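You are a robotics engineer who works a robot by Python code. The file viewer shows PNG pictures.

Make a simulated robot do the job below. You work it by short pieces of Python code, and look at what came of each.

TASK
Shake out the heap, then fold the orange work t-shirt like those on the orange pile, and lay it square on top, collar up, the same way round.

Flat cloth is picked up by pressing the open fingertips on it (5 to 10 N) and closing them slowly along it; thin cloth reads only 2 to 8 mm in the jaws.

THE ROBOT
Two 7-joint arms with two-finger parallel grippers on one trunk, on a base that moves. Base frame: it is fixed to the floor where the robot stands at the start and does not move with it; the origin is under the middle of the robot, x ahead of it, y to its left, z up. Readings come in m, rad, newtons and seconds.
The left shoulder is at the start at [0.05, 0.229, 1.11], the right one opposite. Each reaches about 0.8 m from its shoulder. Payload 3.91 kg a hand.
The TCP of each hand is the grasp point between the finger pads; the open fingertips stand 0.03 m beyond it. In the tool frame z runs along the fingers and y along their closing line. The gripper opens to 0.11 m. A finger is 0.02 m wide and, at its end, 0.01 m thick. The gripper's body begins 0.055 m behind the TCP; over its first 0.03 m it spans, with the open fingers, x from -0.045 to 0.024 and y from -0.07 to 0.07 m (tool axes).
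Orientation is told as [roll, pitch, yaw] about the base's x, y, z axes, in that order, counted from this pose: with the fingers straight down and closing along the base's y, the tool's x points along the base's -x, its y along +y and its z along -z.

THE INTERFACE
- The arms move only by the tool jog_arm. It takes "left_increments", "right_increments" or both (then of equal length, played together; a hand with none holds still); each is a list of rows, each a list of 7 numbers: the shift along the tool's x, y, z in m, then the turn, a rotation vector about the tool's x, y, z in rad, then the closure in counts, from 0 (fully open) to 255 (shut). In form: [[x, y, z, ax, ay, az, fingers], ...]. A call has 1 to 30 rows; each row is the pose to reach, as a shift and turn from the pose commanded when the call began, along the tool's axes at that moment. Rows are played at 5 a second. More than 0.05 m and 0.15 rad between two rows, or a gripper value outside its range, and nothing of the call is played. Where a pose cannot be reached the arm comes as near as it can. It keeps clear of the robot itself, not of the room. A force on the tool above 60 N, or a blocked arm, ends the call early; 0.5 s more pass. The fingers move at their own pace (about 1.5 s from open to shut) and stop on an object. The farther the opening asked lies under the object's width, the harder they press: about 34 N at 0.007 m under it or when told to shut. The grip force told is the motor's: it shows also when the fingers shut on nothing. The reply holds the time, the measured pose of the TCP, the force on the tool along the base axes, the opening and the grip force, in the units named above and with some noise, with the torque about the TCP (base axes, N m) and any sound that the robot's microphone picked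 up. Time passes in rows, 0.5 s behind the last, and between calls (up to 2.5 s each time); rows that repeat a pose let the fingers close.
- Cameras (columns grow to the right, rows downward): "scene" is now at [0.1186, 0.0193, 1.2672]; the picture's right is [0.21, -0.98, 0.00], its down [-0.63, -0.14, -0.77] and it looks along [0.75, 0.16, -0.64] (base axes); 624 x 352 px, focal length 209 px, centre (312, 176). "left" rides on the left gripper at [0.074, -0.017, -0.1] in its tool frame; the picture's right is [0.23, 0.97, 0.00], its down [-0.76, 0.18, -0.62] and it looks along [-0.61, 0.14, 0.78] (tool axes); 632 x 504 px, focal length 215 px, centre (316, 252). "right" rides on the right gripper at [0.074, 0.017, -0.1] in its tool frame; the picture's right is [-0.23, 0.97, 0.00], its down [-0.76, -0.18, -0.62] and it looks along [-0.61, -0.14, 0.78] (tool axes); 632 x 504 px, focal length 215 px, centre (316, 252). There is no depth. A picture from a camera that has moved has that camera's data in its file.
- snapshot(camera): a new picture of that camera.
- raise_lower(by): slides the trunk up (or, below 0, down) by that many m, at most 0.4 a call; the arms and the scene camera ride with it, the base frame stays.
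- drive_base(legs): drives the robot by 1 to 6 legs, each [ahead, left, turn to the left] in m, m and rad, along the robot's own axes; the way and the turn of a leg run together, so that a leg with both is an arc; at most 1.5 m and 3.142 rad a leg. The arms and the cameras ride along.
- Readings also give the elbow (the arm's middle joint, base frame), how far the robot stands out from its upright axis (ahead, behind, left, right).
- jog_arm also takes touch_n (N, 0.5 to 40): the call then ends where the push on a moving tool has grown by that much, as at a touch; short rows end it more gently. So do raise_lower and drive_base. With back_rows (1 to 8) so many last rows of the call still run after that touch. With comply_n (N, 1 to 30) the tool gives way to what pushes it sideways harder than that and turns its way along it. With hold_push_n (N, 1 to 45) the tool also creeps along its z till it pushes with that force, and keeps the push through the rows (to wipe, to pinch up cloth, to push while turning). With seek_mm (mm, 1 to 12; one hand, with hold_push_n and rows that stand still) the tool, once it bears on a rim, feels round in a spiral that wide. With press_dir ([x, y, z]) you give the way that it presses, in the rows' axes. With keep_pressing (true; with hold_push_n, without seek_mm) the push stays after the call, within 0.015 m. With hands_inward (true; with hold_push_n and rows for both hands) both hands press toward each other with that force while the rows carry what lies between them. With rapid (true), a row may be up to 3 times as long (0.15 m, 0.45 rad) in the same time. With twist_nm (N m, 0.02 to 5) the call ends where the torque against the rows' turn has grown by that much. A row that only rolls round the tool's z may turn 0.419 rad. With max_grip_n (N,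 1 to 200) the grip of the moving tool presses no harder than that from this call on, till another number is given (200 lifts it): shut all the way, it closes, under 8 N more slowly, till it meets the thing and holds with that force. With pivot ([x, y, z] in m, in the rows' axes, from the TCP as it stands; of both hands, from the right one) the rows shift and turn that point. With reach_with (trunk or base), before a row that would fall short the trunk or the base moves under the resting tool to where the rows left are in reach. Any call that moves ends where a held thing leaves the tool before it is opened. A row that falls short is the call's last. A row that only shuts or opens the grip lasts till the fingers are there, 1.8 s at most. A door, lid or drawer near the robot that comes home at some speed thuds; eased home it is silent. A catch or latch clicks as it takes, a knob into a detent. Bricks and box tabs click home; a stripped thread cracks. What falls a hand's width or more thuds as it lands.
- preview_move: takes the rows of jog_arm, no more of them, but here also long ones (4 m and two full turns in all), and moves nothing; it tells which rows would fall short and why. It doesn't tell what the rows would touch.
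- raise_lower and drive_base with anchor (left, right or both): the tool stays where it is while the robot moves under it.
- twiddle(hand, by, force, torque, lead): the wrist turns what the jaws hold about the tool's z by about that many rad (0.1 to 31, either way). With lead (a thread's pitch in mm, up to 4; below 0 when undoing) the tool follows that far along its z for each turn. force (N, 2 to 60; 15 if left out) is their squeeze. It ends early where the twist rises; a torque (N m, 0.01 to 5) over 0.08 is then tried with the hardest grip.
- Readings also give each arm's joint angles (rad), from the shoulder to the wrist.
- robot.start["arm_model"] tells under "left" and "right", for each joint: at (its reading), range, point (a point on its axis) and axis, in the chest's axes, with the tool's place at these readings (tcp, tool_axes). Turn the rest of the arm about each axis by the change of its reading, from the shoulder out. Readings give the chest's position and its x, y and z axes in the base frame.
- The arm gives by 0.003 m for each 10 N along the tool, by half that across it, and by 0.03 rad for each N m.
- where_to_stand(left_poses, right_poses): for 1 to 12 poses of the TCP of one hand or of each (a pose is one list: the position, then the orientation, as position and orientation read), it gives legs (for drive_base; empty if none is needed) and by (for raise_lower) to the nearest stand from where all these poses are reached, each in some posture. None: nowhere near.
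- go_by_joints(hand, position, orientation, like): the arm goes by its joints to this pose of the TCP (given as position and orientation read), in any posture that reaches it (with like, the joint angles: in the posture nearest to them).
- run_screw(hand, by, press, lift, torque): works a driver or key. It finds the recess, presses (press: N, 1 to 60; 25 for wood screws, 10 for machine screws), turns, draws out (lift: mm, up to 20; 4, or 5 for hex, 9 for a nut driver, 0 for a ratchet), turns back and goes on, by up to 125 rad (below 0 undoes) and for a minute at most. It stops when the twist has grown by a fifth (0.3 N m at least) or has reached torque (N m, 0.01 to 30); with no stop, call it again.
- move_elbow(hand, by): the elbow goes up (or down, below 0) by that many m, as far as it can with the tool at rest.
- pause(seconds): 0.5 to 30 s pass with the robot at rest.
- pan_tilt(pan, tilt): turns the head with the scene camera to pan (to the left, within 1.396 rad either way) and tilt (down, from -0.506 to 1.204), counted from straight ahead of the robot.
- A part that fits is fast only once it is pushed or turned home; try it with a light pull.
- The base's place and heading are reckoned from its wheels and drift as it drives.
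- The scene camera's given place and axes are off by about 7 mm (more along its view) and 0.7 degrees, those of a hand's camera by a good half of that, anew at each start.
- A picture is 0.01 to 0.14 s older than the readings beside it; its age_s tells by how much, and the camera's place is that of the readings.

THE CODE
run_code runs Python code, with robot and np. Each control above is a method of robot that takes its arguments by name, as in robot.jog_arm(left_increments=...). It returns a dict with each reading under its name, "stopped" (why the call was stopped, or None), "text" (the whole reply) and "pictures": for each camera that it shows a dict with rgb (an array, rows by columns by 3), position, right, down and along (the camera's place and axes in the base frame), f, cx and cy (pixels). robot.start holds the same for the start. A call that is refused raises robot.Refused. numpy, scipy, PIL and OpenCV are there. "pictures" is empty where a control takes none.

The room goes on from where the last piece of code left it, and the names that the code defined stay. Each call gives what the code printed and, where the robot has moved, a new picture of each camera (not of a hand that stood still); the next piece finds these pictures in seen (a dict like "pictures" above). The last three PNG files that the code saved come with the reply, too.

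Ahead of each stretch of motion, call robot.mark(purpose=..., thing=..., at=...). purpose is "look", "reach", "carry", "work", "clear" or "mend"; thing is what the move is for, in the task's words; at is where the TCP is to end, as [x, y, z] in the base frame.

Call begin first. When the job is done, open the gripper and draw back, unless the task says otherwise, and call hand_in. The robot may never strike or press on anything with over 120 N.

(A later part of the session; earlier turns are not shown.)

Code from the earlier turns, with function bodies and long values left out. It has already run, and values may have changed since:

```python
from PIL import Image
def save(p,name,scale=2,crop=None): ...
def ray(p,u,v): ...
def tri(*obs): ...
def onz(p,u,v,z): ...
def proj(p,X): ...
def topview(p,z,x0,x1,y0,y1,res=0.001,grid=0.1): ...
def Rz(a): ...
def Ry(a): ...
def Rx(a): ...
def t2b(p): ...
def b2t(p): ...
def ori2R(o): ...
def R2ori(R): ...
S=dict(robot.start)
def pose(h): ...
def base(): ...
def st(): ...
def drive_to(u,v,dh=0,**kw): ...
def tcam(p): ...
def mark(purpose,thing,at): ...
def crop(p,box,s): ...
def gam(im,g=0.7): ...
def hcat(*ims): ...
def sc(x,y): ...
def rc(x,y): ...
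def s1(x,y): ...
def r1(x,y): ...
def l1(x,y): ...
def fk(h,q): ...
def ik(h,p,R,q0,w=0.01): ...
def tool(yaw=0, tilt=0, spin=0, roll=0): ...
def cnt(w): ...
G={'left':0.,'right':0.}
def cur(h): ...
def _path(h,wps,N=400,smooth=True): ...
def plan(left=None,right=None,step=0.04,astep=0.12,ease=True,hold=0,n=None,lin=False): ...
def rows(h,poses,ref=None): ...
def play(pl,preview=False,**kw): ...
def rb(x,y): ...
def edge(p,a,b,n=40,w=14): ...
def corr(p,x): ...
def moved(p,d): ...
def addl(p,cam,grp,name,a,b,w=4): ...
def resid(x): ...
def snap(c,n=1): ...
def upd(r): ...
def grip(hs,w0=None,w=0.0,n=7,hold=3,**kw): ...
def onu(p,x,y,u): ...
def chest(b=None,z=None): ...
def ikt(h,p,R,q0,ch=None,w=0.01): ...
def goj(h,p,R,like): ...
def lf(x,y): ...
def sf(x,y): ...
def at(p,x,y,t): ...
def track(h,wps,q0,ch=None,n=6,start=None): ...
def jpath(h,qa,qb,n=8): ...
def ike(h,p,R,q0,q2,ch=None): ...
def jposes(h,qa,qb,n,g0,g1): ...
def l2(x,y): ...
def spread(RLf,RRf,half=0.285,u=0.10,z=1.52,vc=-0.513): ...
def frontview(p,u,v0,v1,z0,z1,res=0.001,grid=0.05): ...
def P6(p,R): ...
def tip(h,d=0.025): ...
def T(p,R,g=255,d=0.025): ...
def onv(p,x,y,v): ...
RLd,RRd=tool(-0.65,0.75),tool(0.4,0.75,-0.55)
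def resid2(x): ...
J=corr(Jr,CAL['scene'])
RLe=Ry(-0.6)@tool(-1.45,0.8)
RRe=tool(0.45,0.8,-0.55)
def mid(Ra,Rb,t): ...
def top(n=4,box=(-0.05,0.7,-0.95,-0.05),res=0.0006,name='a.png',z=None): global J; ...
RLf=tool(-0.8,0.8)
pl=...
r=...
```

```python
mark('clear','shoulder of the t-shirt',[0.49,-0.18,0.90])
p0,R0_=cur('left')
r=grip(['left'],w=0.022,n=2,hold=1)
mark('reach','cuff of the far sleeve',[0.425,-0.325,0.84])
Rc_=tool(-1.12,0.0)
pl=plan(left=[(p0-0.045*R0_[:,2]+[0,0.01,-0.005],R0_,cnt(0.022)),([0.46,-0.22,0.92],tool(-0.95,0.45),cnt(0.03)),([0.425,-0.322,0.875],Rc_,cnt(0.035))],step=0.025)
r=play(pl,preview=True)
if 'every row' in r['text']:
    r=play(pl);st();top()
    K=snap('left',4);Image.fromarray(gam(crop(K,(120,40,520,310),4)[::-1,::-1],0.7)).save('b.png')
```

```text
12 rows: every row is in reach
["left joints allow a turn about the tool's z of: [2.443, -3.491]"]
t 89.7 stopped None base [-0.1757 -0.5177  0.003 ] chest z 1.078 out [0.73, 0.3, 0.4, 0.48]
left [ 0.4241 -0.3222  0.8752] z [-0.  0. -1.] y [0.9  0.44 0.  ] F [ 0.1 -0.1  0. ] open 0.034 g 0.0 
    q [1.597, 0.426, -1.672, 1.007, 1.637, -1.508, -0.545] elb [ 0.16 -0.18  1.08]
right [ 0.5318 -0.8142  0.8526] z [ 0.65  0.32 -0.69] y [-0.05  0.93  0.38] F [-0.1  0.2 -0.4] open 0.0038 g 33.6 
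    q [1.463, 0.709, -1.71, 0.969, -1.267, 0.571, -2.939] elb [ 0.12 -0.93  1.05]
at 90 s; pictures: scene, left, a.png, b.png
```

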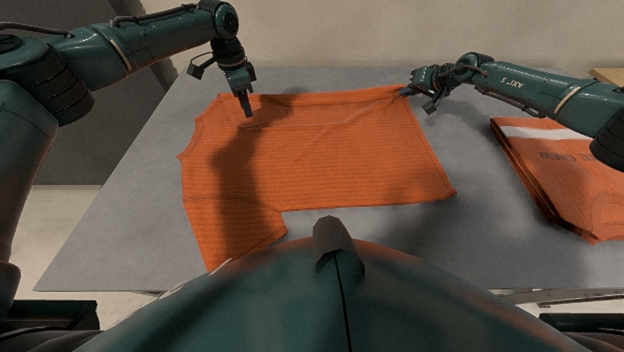

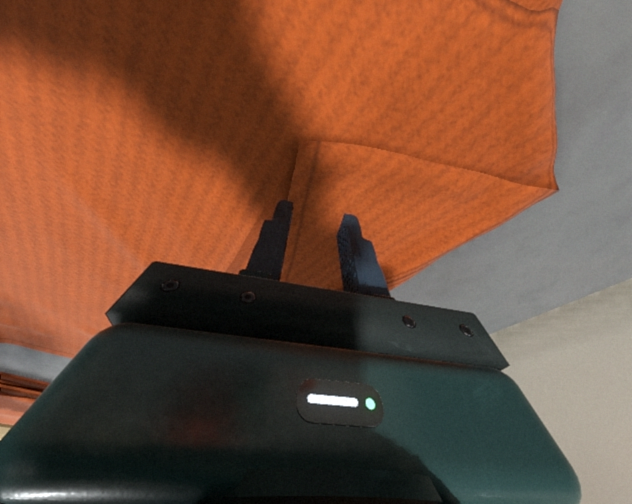

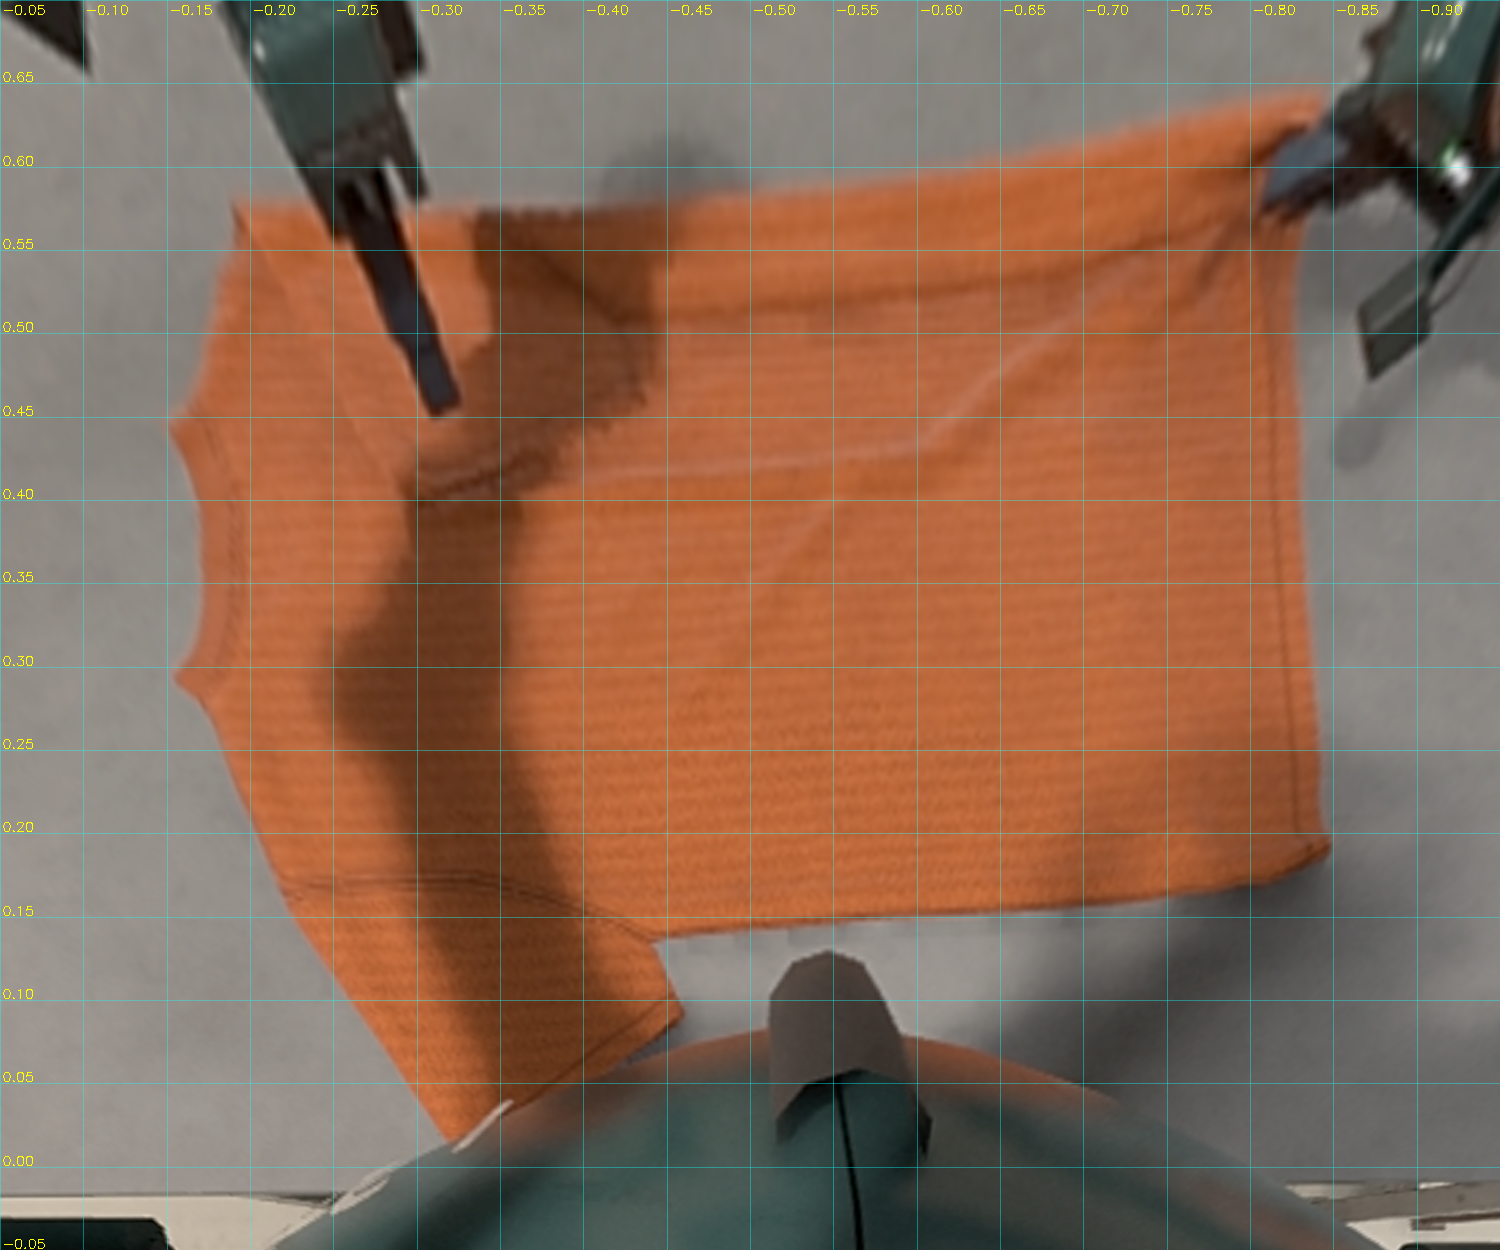

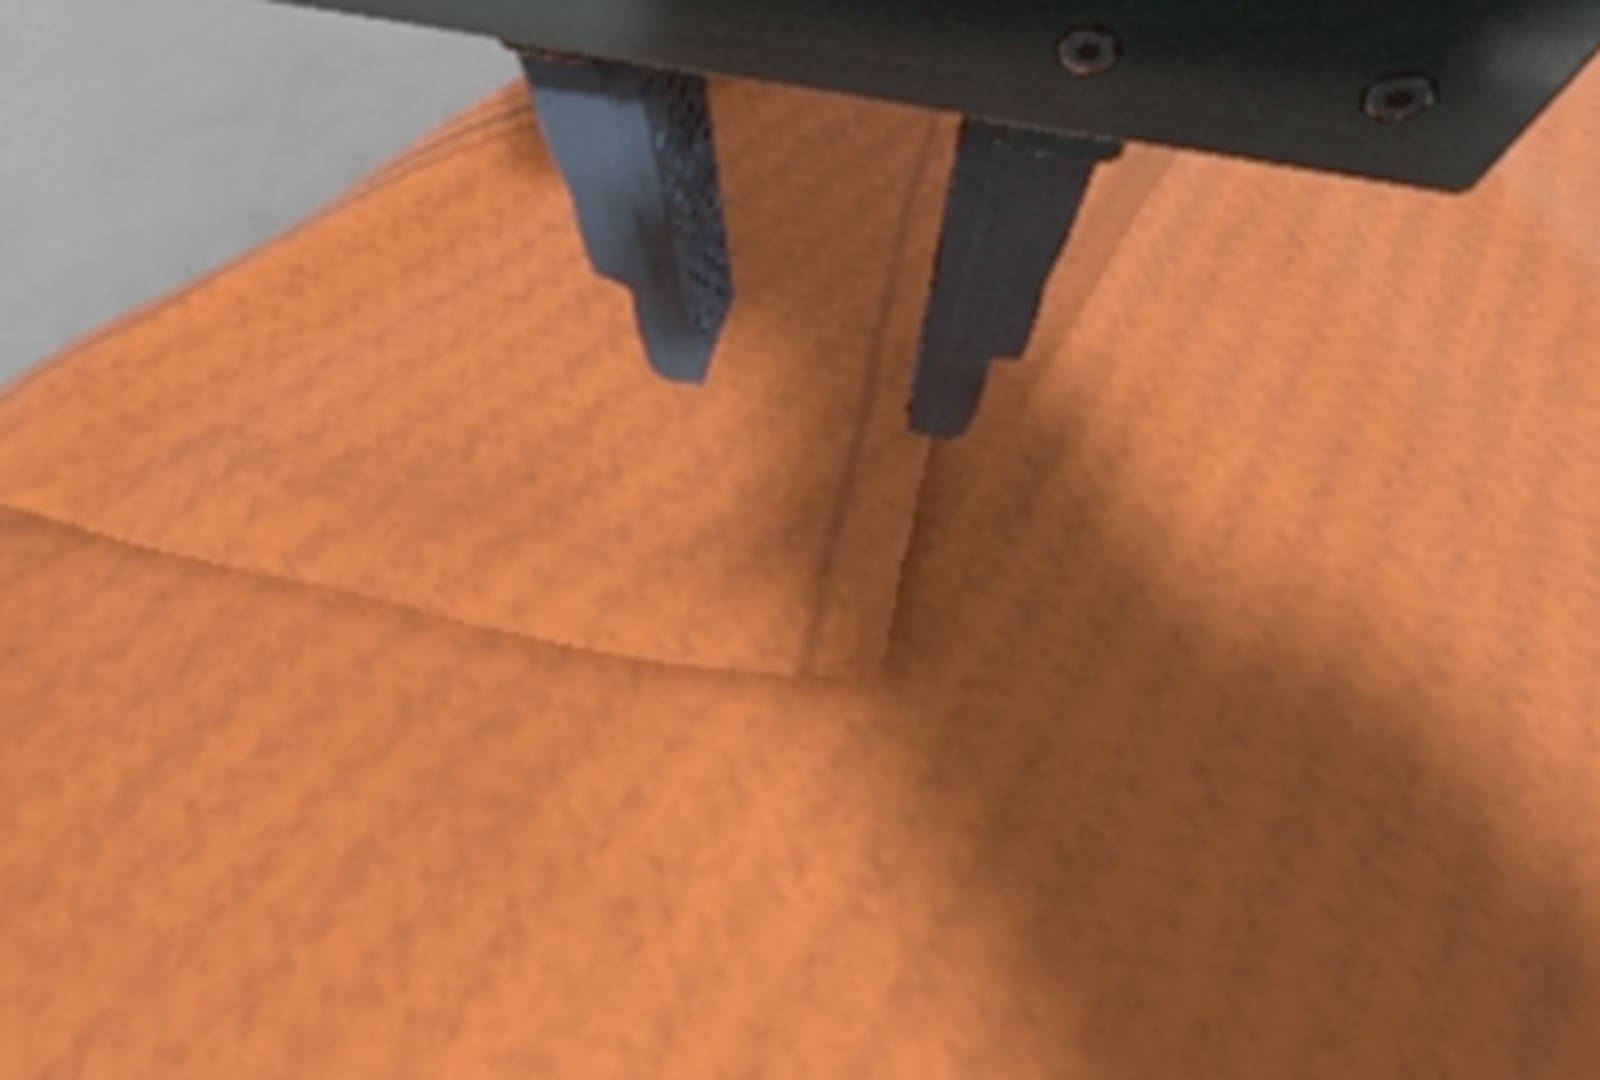

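```python
Image.fromarray(gam(topview(K,0.81,0.35,0.50,-0.42,-0.25,0.0002,0.01),0.7)).save('a.png')
def lk(x,y): return (K,520-x/4,310-y/4)
print(onz(*lk(880,680),0.81),onz(*lk(930,450),0.81),onz(*lk(960,120),0.81))
print(onz(K,556,189,0.808),onz(K,560,5,0.806))
```

```text
[ 0.386  -0.2967  0.81  ] [ 0.4032 -0.3373  0.81  ] [ 0.4507 -0.4217  0.81  ]
[ 0.5662 -0.1969  0.808 ] [ 0.4543 -0.1603  0.806 ]
at 90 s; pictures: a.png
```

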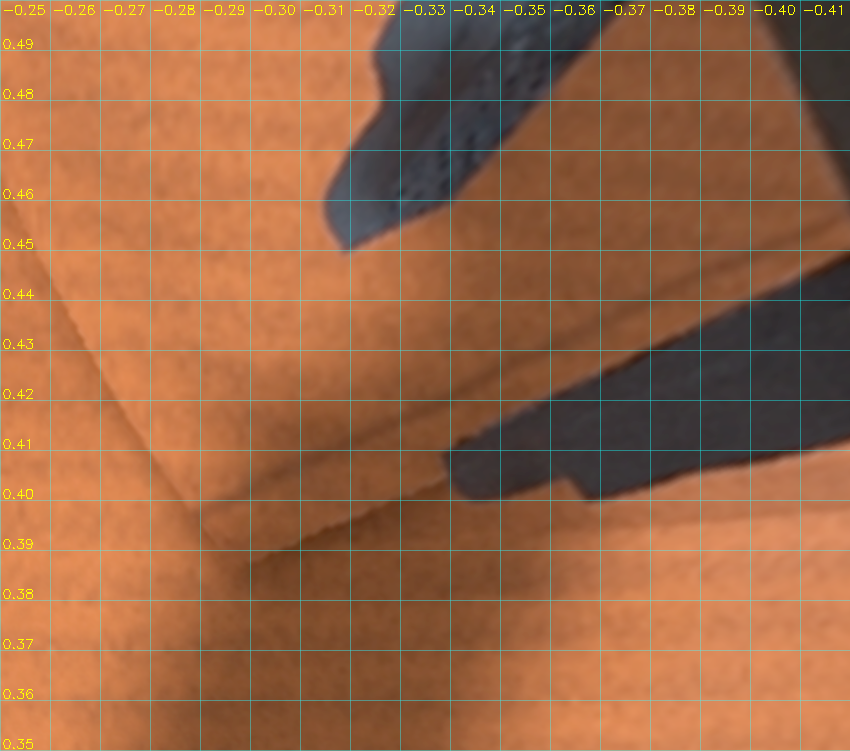

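```python
Rc_=tool(-1.16,0.0,0,0.06)
pc=np.array([0.414,-0.3255,0.0])
r=play(plan(left=[(pc+[0,0,0.855],Rc_,cnt(0.04))],step=0.012))
r=play(plan(left=[(pc+[0,0,0.83],Rc_,cnt(0.04))],step=0.0015,ease=False),touch_n=1.2);st();print(S['left_moment'])
K=snap('left',4);Image.fromarray(gam(crop(K,(200,120,440,300),6)[::-1,::-1],0.7)).save('b.png')
```

```text
["left joints allow a turn about the tool's z of: [2.443, -3.491]"]
STOPPED stopped in row 15 (left hand): the force on the tool changed by as much as was asked; the commanded pose now lies on the row's line, as far along as the tool got
["left joints allow a turn about the tool's z of: [2.443, -3.491]", "stopped in row 15 (left hand): the force on the tool changed by as much as was asked; the commanded pose now lies on the row's line, as far along as the tool got"]
t 94.4 stopped stopped in row 15 (left hand): the force on the tool changed by as much as was asked; the commanded pose now lies on the row's line, as far along as the tool got base [-0.1757 -0.5177  0.003 ] chest z 1.0779 out [0.73, 0.3, 0.42, 0.48]
left [ 0.4142 -0.3252  0.8363] z [ 0.06  0.03 -1.  ] y [0.91 0.4  0.06] F [0.1 0.3 0.7] open 0.0391 g 0.1 
    q [1.555, 0.469, -1.726, 1.136, 1.571, -1.391, -0.487] elb [ 0.16 -0.16  1.07]
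right [ 0.5317 -0.8141  0.8526] z [ 0.65  0.32 -0.69] y [-0.05  0.93  0.38] F [-0.1  0.2 -0.5] open 0.0038 g 33.9 
    q [1.463, 0.709, -1.71, 0.969, -1.267, 0.571, -2.937] elb [ 0.12 -0.93  1.05]
[-0.04, 0.01, 0.01]
at 94 s; pictures: scene, left, b.png
```

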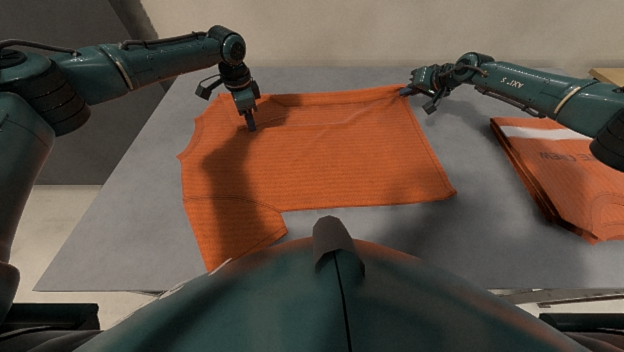

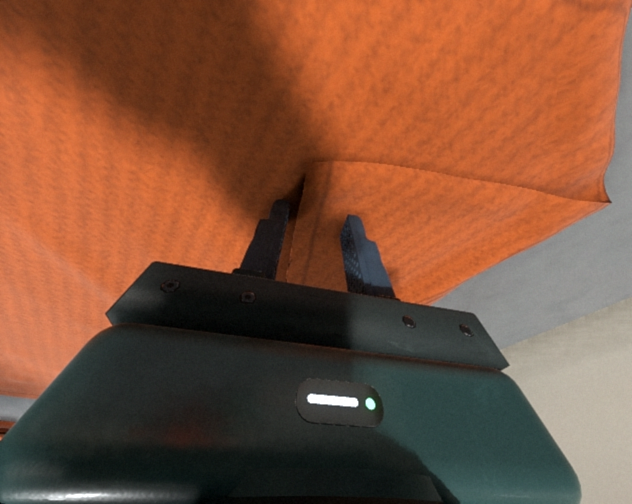

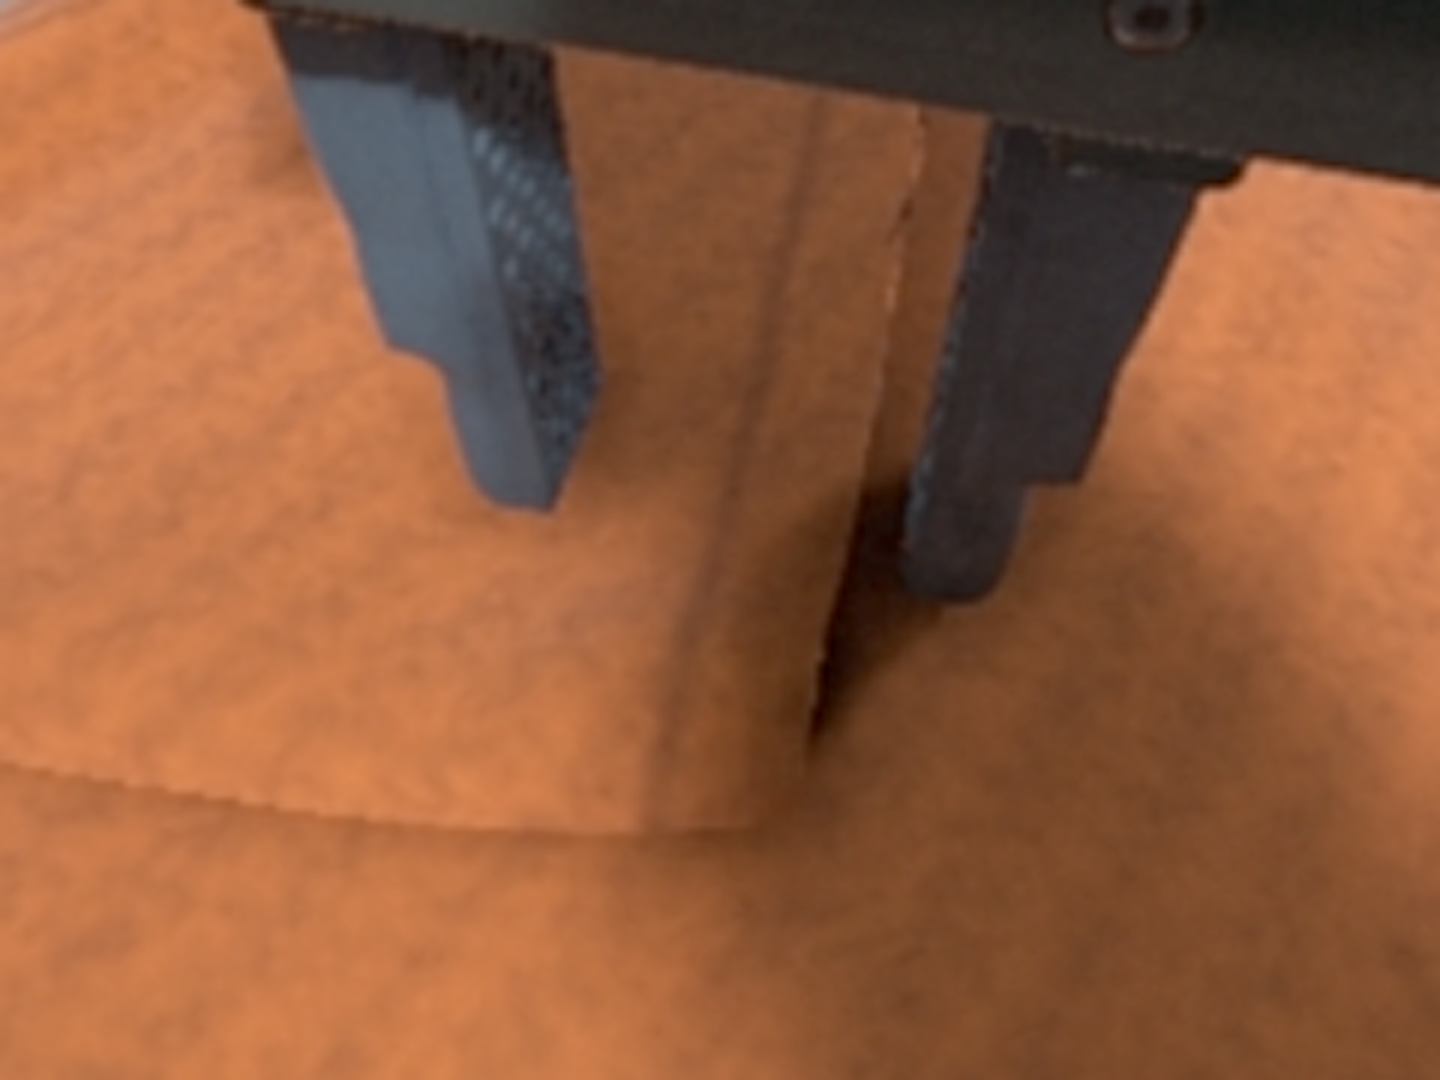

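```python
mark('work','pinch the cuff of the far sleeve',[0.40,-0.332,0.842])
rw=[[0,-0.002*(i+1),-0.0002*(i+1),0,0,0,cnt(0.04-0.004*(i+1))] for i in range(5)]
r=upd(robot.jog_arm(left_increments=rw));G['left']=rw[-1][6];st()
K=snap('left',4);Image.fromarray(gam(crop(K,(200,120,440,300),6)[::-1,::-1],0.7)).save('b.png')
```

```text
t 95.7 stopped None base [-0.1757 -0.5177  0.003 ] chest z 1.0779 out [0.73, 0.3, 0.43, 0.48]
left [ 0.4047 -0.3297  0.837 ] z [ 0.06  0.03 -1.  ] y [0.92 0.39 0.06] F [0.6 0.2 0.2] open 0.0189 g 0.3 
    q [1.559, 0.49, -1.726, 1.201, 1.56, -1.391, -0.449] elb [ 0.15 -0.16  1.07]
right [ 0.5317 -0.8141  0.8526] z [ 0.65  0.32 -0.69] y [-0.05  0.93  0.38] F [-0.3  0.4 -0.1] open 0.0038 g 34.2 
    q [1.463, 0.709, -1.71, 0.969, -1.267, 0.571, -2.937] elb [ 0.12 -0.93  1.05]
at 96 s; pictures: scene, left, b.png
```

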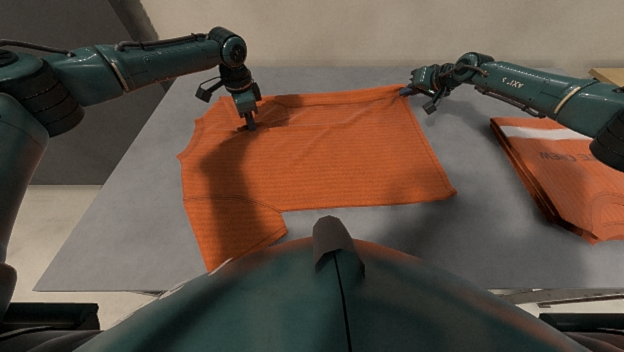

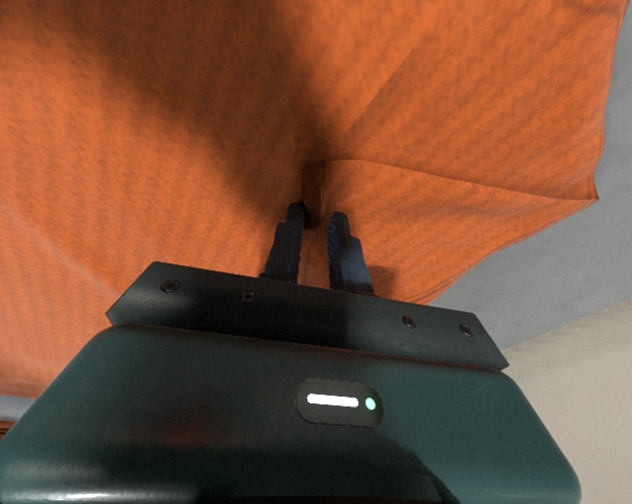

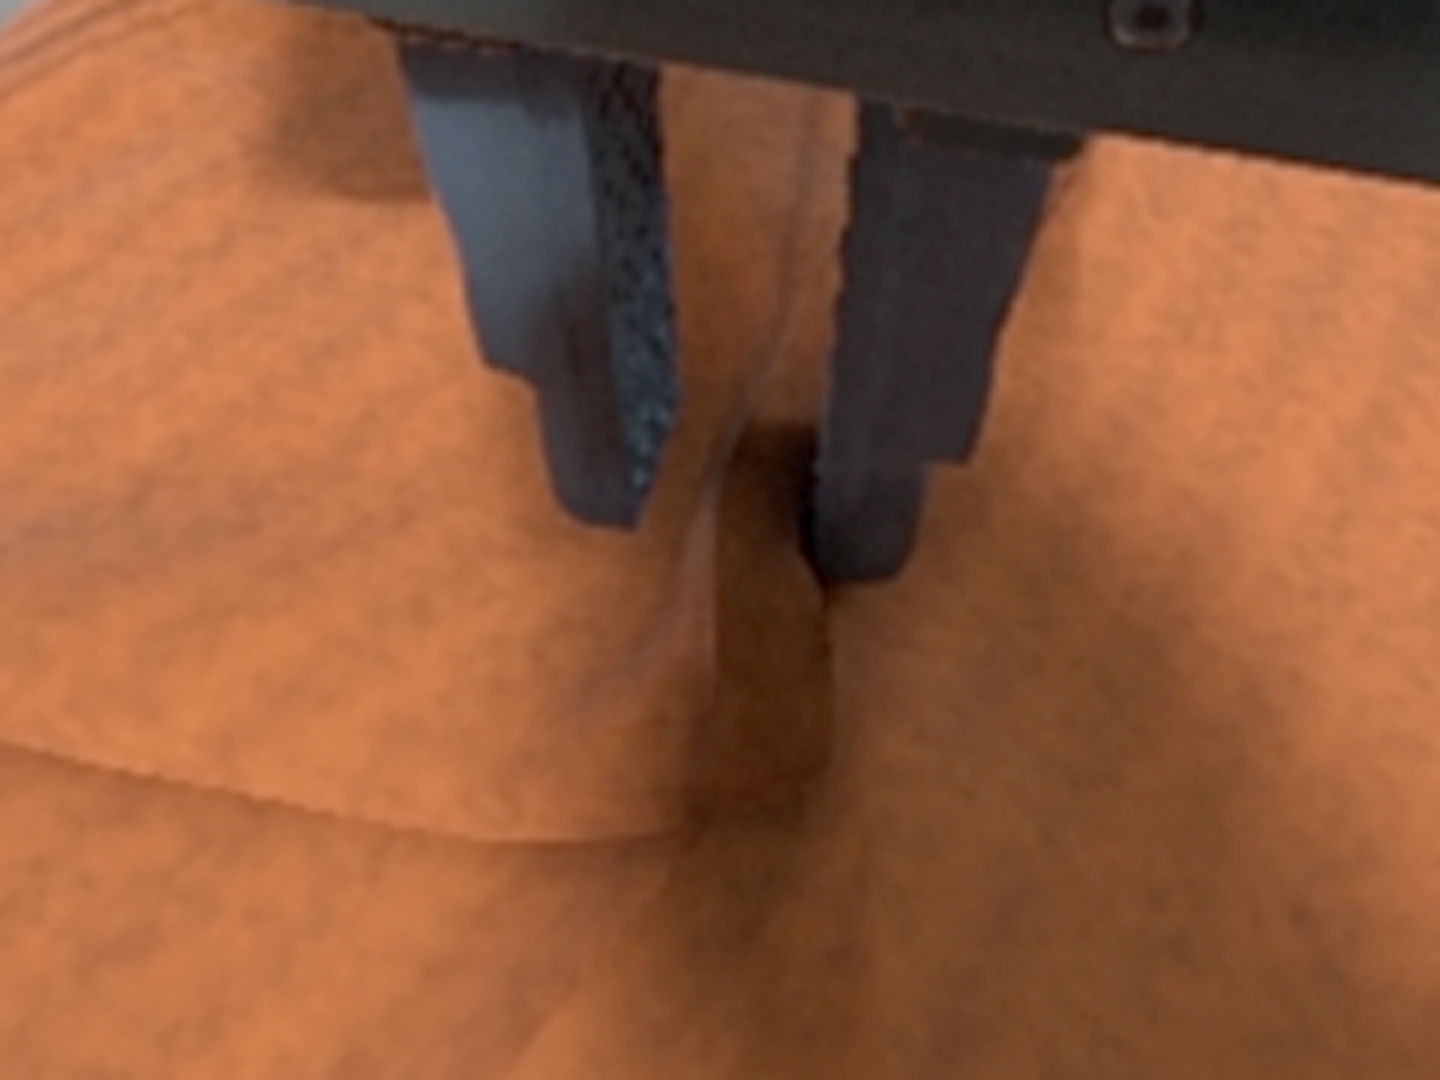

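```python
mark('mend','free the cuff of the far sleeve from the back',[0.414,-0.325,0.84])
rw=[[0,0.002*(i+1),0.0002*(i+1),0,0,0,cnt(0.02+0.004*(i+1))] for i in range(5)]
r=upd(robot.jog_arm(left_increments=rw));G['left']=rw[-1][6];st()
K=snap('left',4);Image.fromarray(gam(crop(K,(200,120,440,300),6)[::-1,::-1],0.7)).save('b.png')
```

```text
t 97.0 stopped None base [-0.1757 -0.5177  0.003 ] chest z 1.0779 out [0.73, 0.3, 0.42, 0.48]
left [ 0.4132 -0.3252  0.8368] z [ 0.06  0.03 -1.  ] y [0.92 0.39 0.06] F [-0.2 -0.4  0.3] open 0.0398 g 0.1 
    q [1.553, 0.473, -1.719, 1.147, 1.564, -1.393, -0.487] elb [ 0.16 -0.16  1.07]
right [ 0.5317 -0.8141  0.8526] z [ 0.65  0.32 -0.69] y [-0.05  0.93  0.38] F [-0.1  0.4 -0.3] open 0.0038 g 34.3 
    q [1.463, 0.709, -1.71, 0.969, -1.267, 0.571, -2.937] elb [ 0.12 -0.93  1.05]
at 97 s; pictures: scene, left, b.png
```

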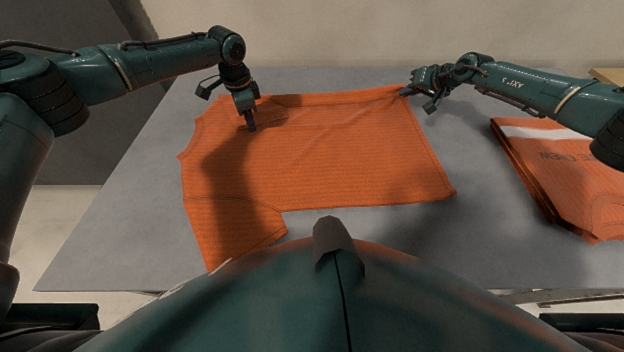

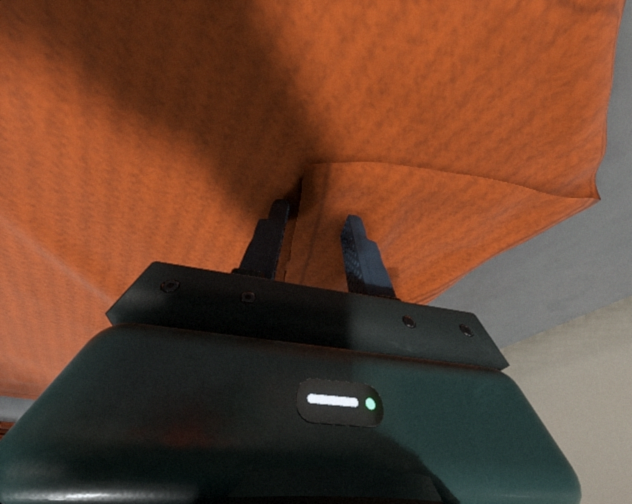

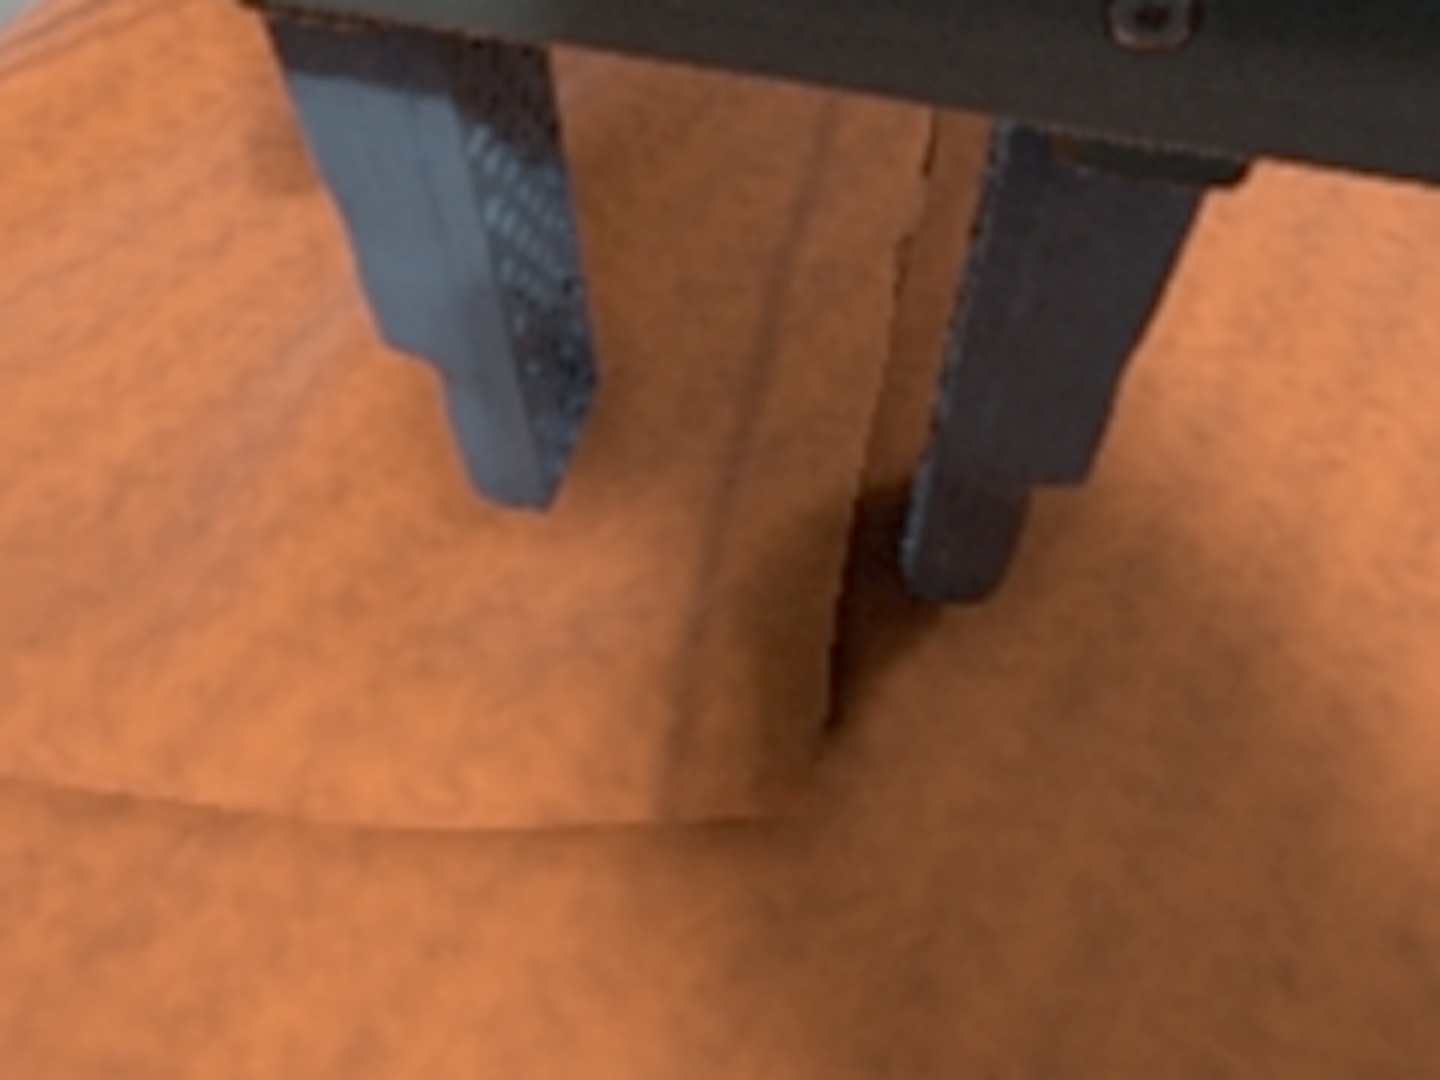

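```python
p0,Rq=cur('left');N=p0+Rq@np.array([0,-0.02,0.03]);print(N)
def fromN(N,R,w): return (N-R@np.array([0,-w/2,0.03]),R,cnt(w))
nn=np.array([0.917,0.399,0]);Rk=tool(-1.16,0,0,0.38)
mark('reach','cuff of the far sleeve',fromN(N+0.028*nn+[0,0,0.003],Rk,0.046)[0])
poses=[fromN(N+[0,0,0.0028*t],mid(Rq,Rk,t),0.04+0.006*t) for t in(0.33,0.67,1)]+[fromN(N+[0,0,0.0028]+nn*0.004*(i+1),Rk,0.046) for i in range(7)]
r=play({'left':poses});st()
K=snap('left',4);Image.fromarray(gam(crop(K,(200,120,440,300),6)[::-1,::-1],0.7)).save('b.png')
J=snap('scene',4);Image.fromarray(gam(crop(J,(170,70,330,170),9),0.8)).save('a.png')
```

```text
[ 0.3966 -0.3323  0.8056]
["left joints allow a turn about the tool's z of: [2.793, -3.316]"]
t 99.4 stopped None base [-0.1757 -0.5177  0.003 ] chest z 1.0795 out [0.73, 0.3, 0.44, 0.48]
left [ 0.4318 -0.318   0.8444] z [ 0.34  0.15 -0.93] y [0.85 0.37 0.37] F [-0.7 -0.4  2.5] open 0.0468 g 0.0 
    q [1.593, 0.525, -1.799, 1.342, 1.271, -1.248, -0.255] elb [ 0.15 -0.15  1.08]
right [ 0.5311 -0.8142  0.853 ] z [ 0.65  0.32 -0.69] y [-0.05  0.93  0.38] F [ 0.2 -0.1 -0.2] open 0.0038 g 33.9 
    q [1.461, 0.709, -1.71, 0.969, -1.267, 0.569, -2.939] elb [ 0.12 -0.93  1.05]
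at 100 s; pictures: scene, left, b.png, a.png
```

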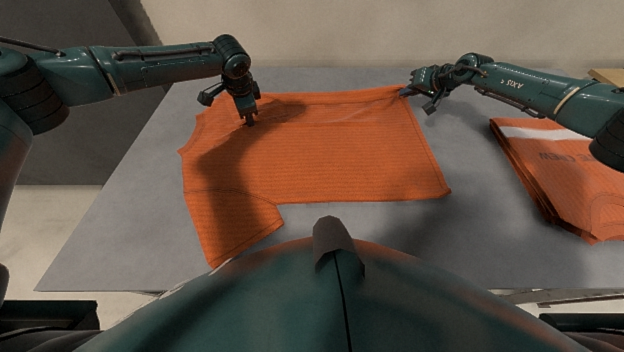

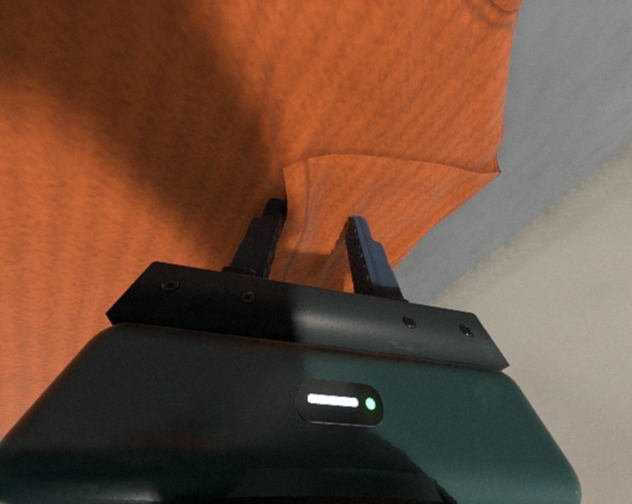

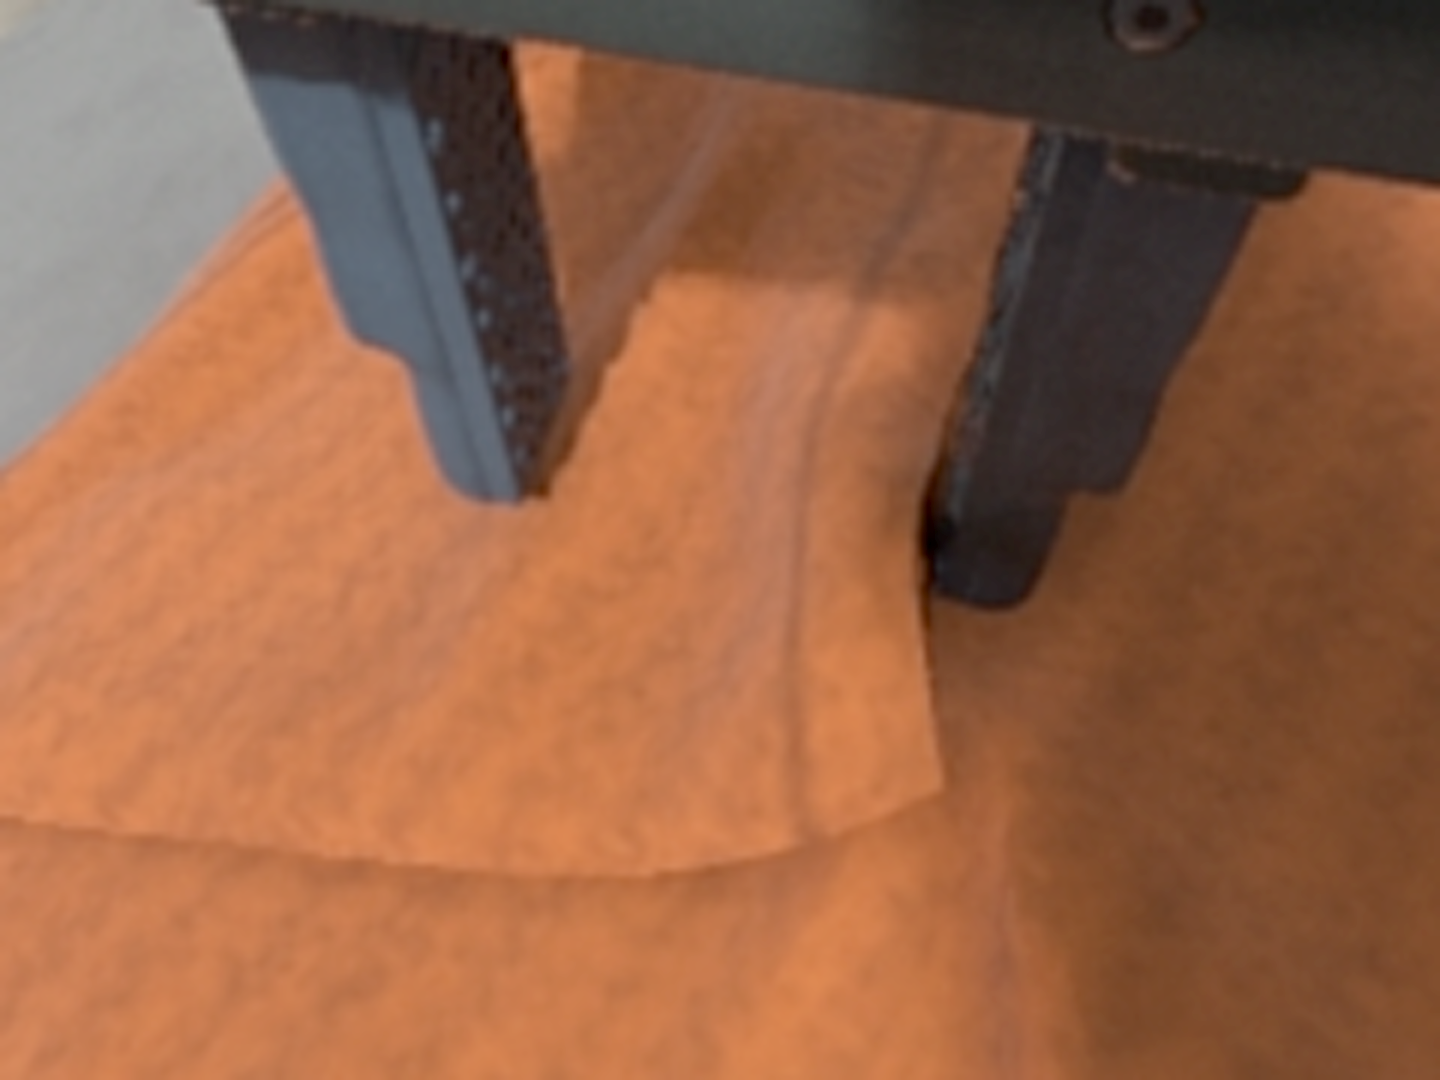

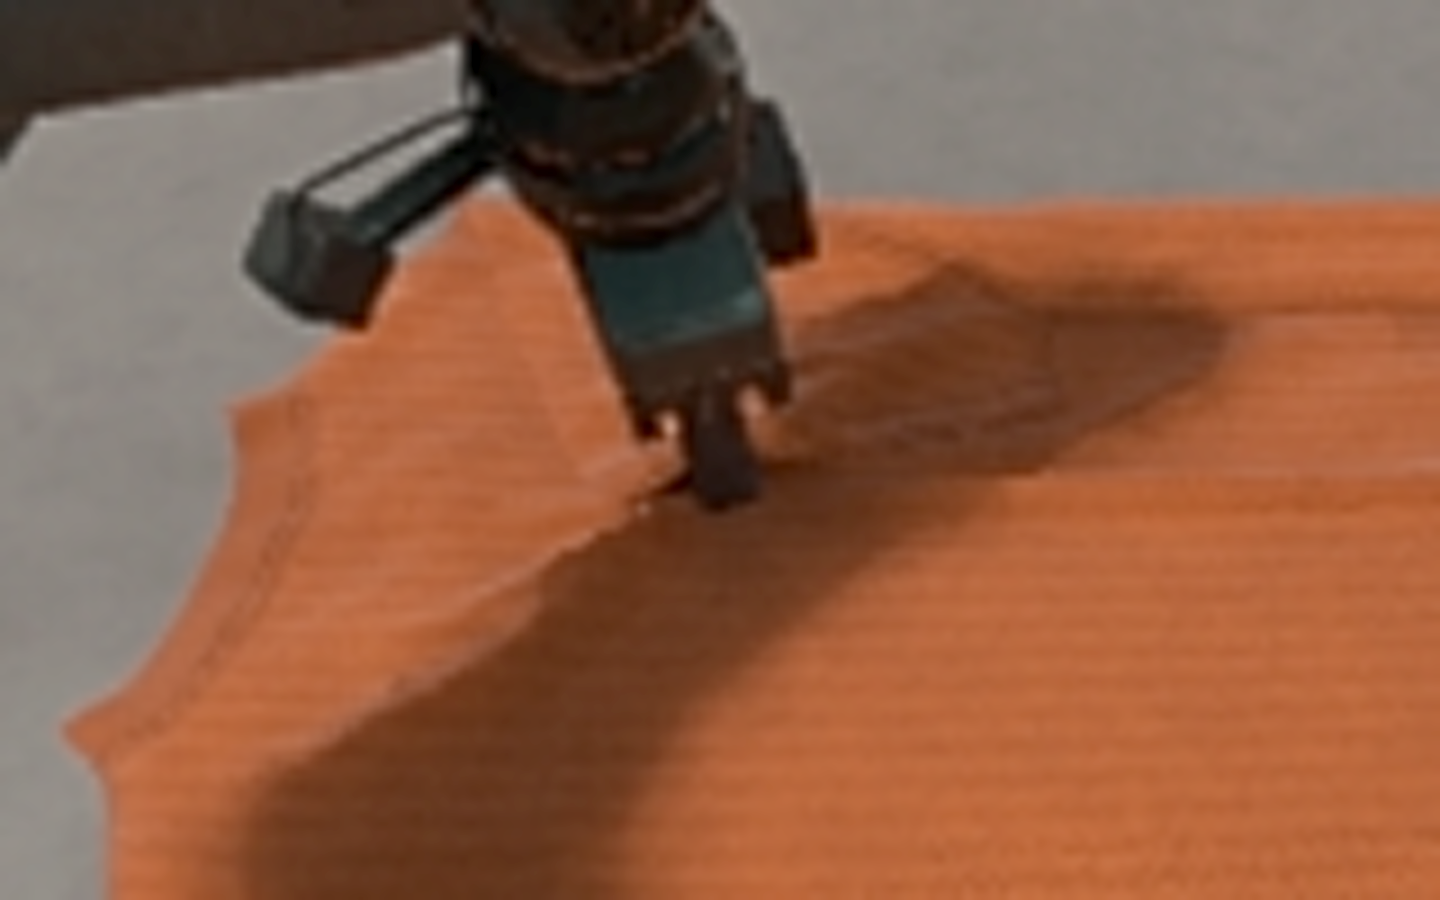

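```python
p0,Rq=cur('left');N=p0+Rq@np.array([0,-0.0234,0.03]);print(N)
path=[(0.000,0.003),(0.004,0.0045),(0.008,0.006),(0.012,0.0075),(0.016,0.009),(0.02,0.011)]
poses=[fromN(N+[0,0,b]+nn*a,Rq,0.0468) for a,b in path]
poses=[(p,R,G['left']) for p,R,g in poses]
r=play({'left':poses});st()
K=snap('left',4);Image.fromarray(gam(crop(K,(200,120,440,300),6)[::-1,::-1],0.7)).save('b.png')
J=snap('scene',4);Image.fromarray(gam(crop(J,(170,70,330,170),9),0.8)).save('a.png')
```

```text
[ 0.4219 -0.3224  0.8079]
["left joints allow a turn about the tool's z of: [2.618, -3.491]"]
t 101.1 stopped None base [-0.1757 -0.5177  0.003 ] chest z 1.0795 out [0.73, 0.3, 0.43, 0.48]
left [ 0.4503 -0.31    0.8552] z [ 0.34  0.15 -0.93] y [0.85 0.37 0.37] F [ 0.   0.  -0.1] open 0.0468 g 0.1 
    q [1.597, 0.499, -1.777, 1.244, 1.297, -1.253, -0.335] elb [ 0.15 -0.16  1.08]
right [ 0.5313 -0.8142  0.8528] z [ 0.65  0.32 -0.69] y [-0.05  0.93  0.38] F [ 0.2 -0.2 -0.5] open 0.0038 g 34.3 
    q [1.461, 0.709, -1.71, 0.969, -1.267, 0.569, -2.937] elb [ 0.12 -0.93  1.05]
at 101 s; pictures: scene, left, b.png, a.png
```

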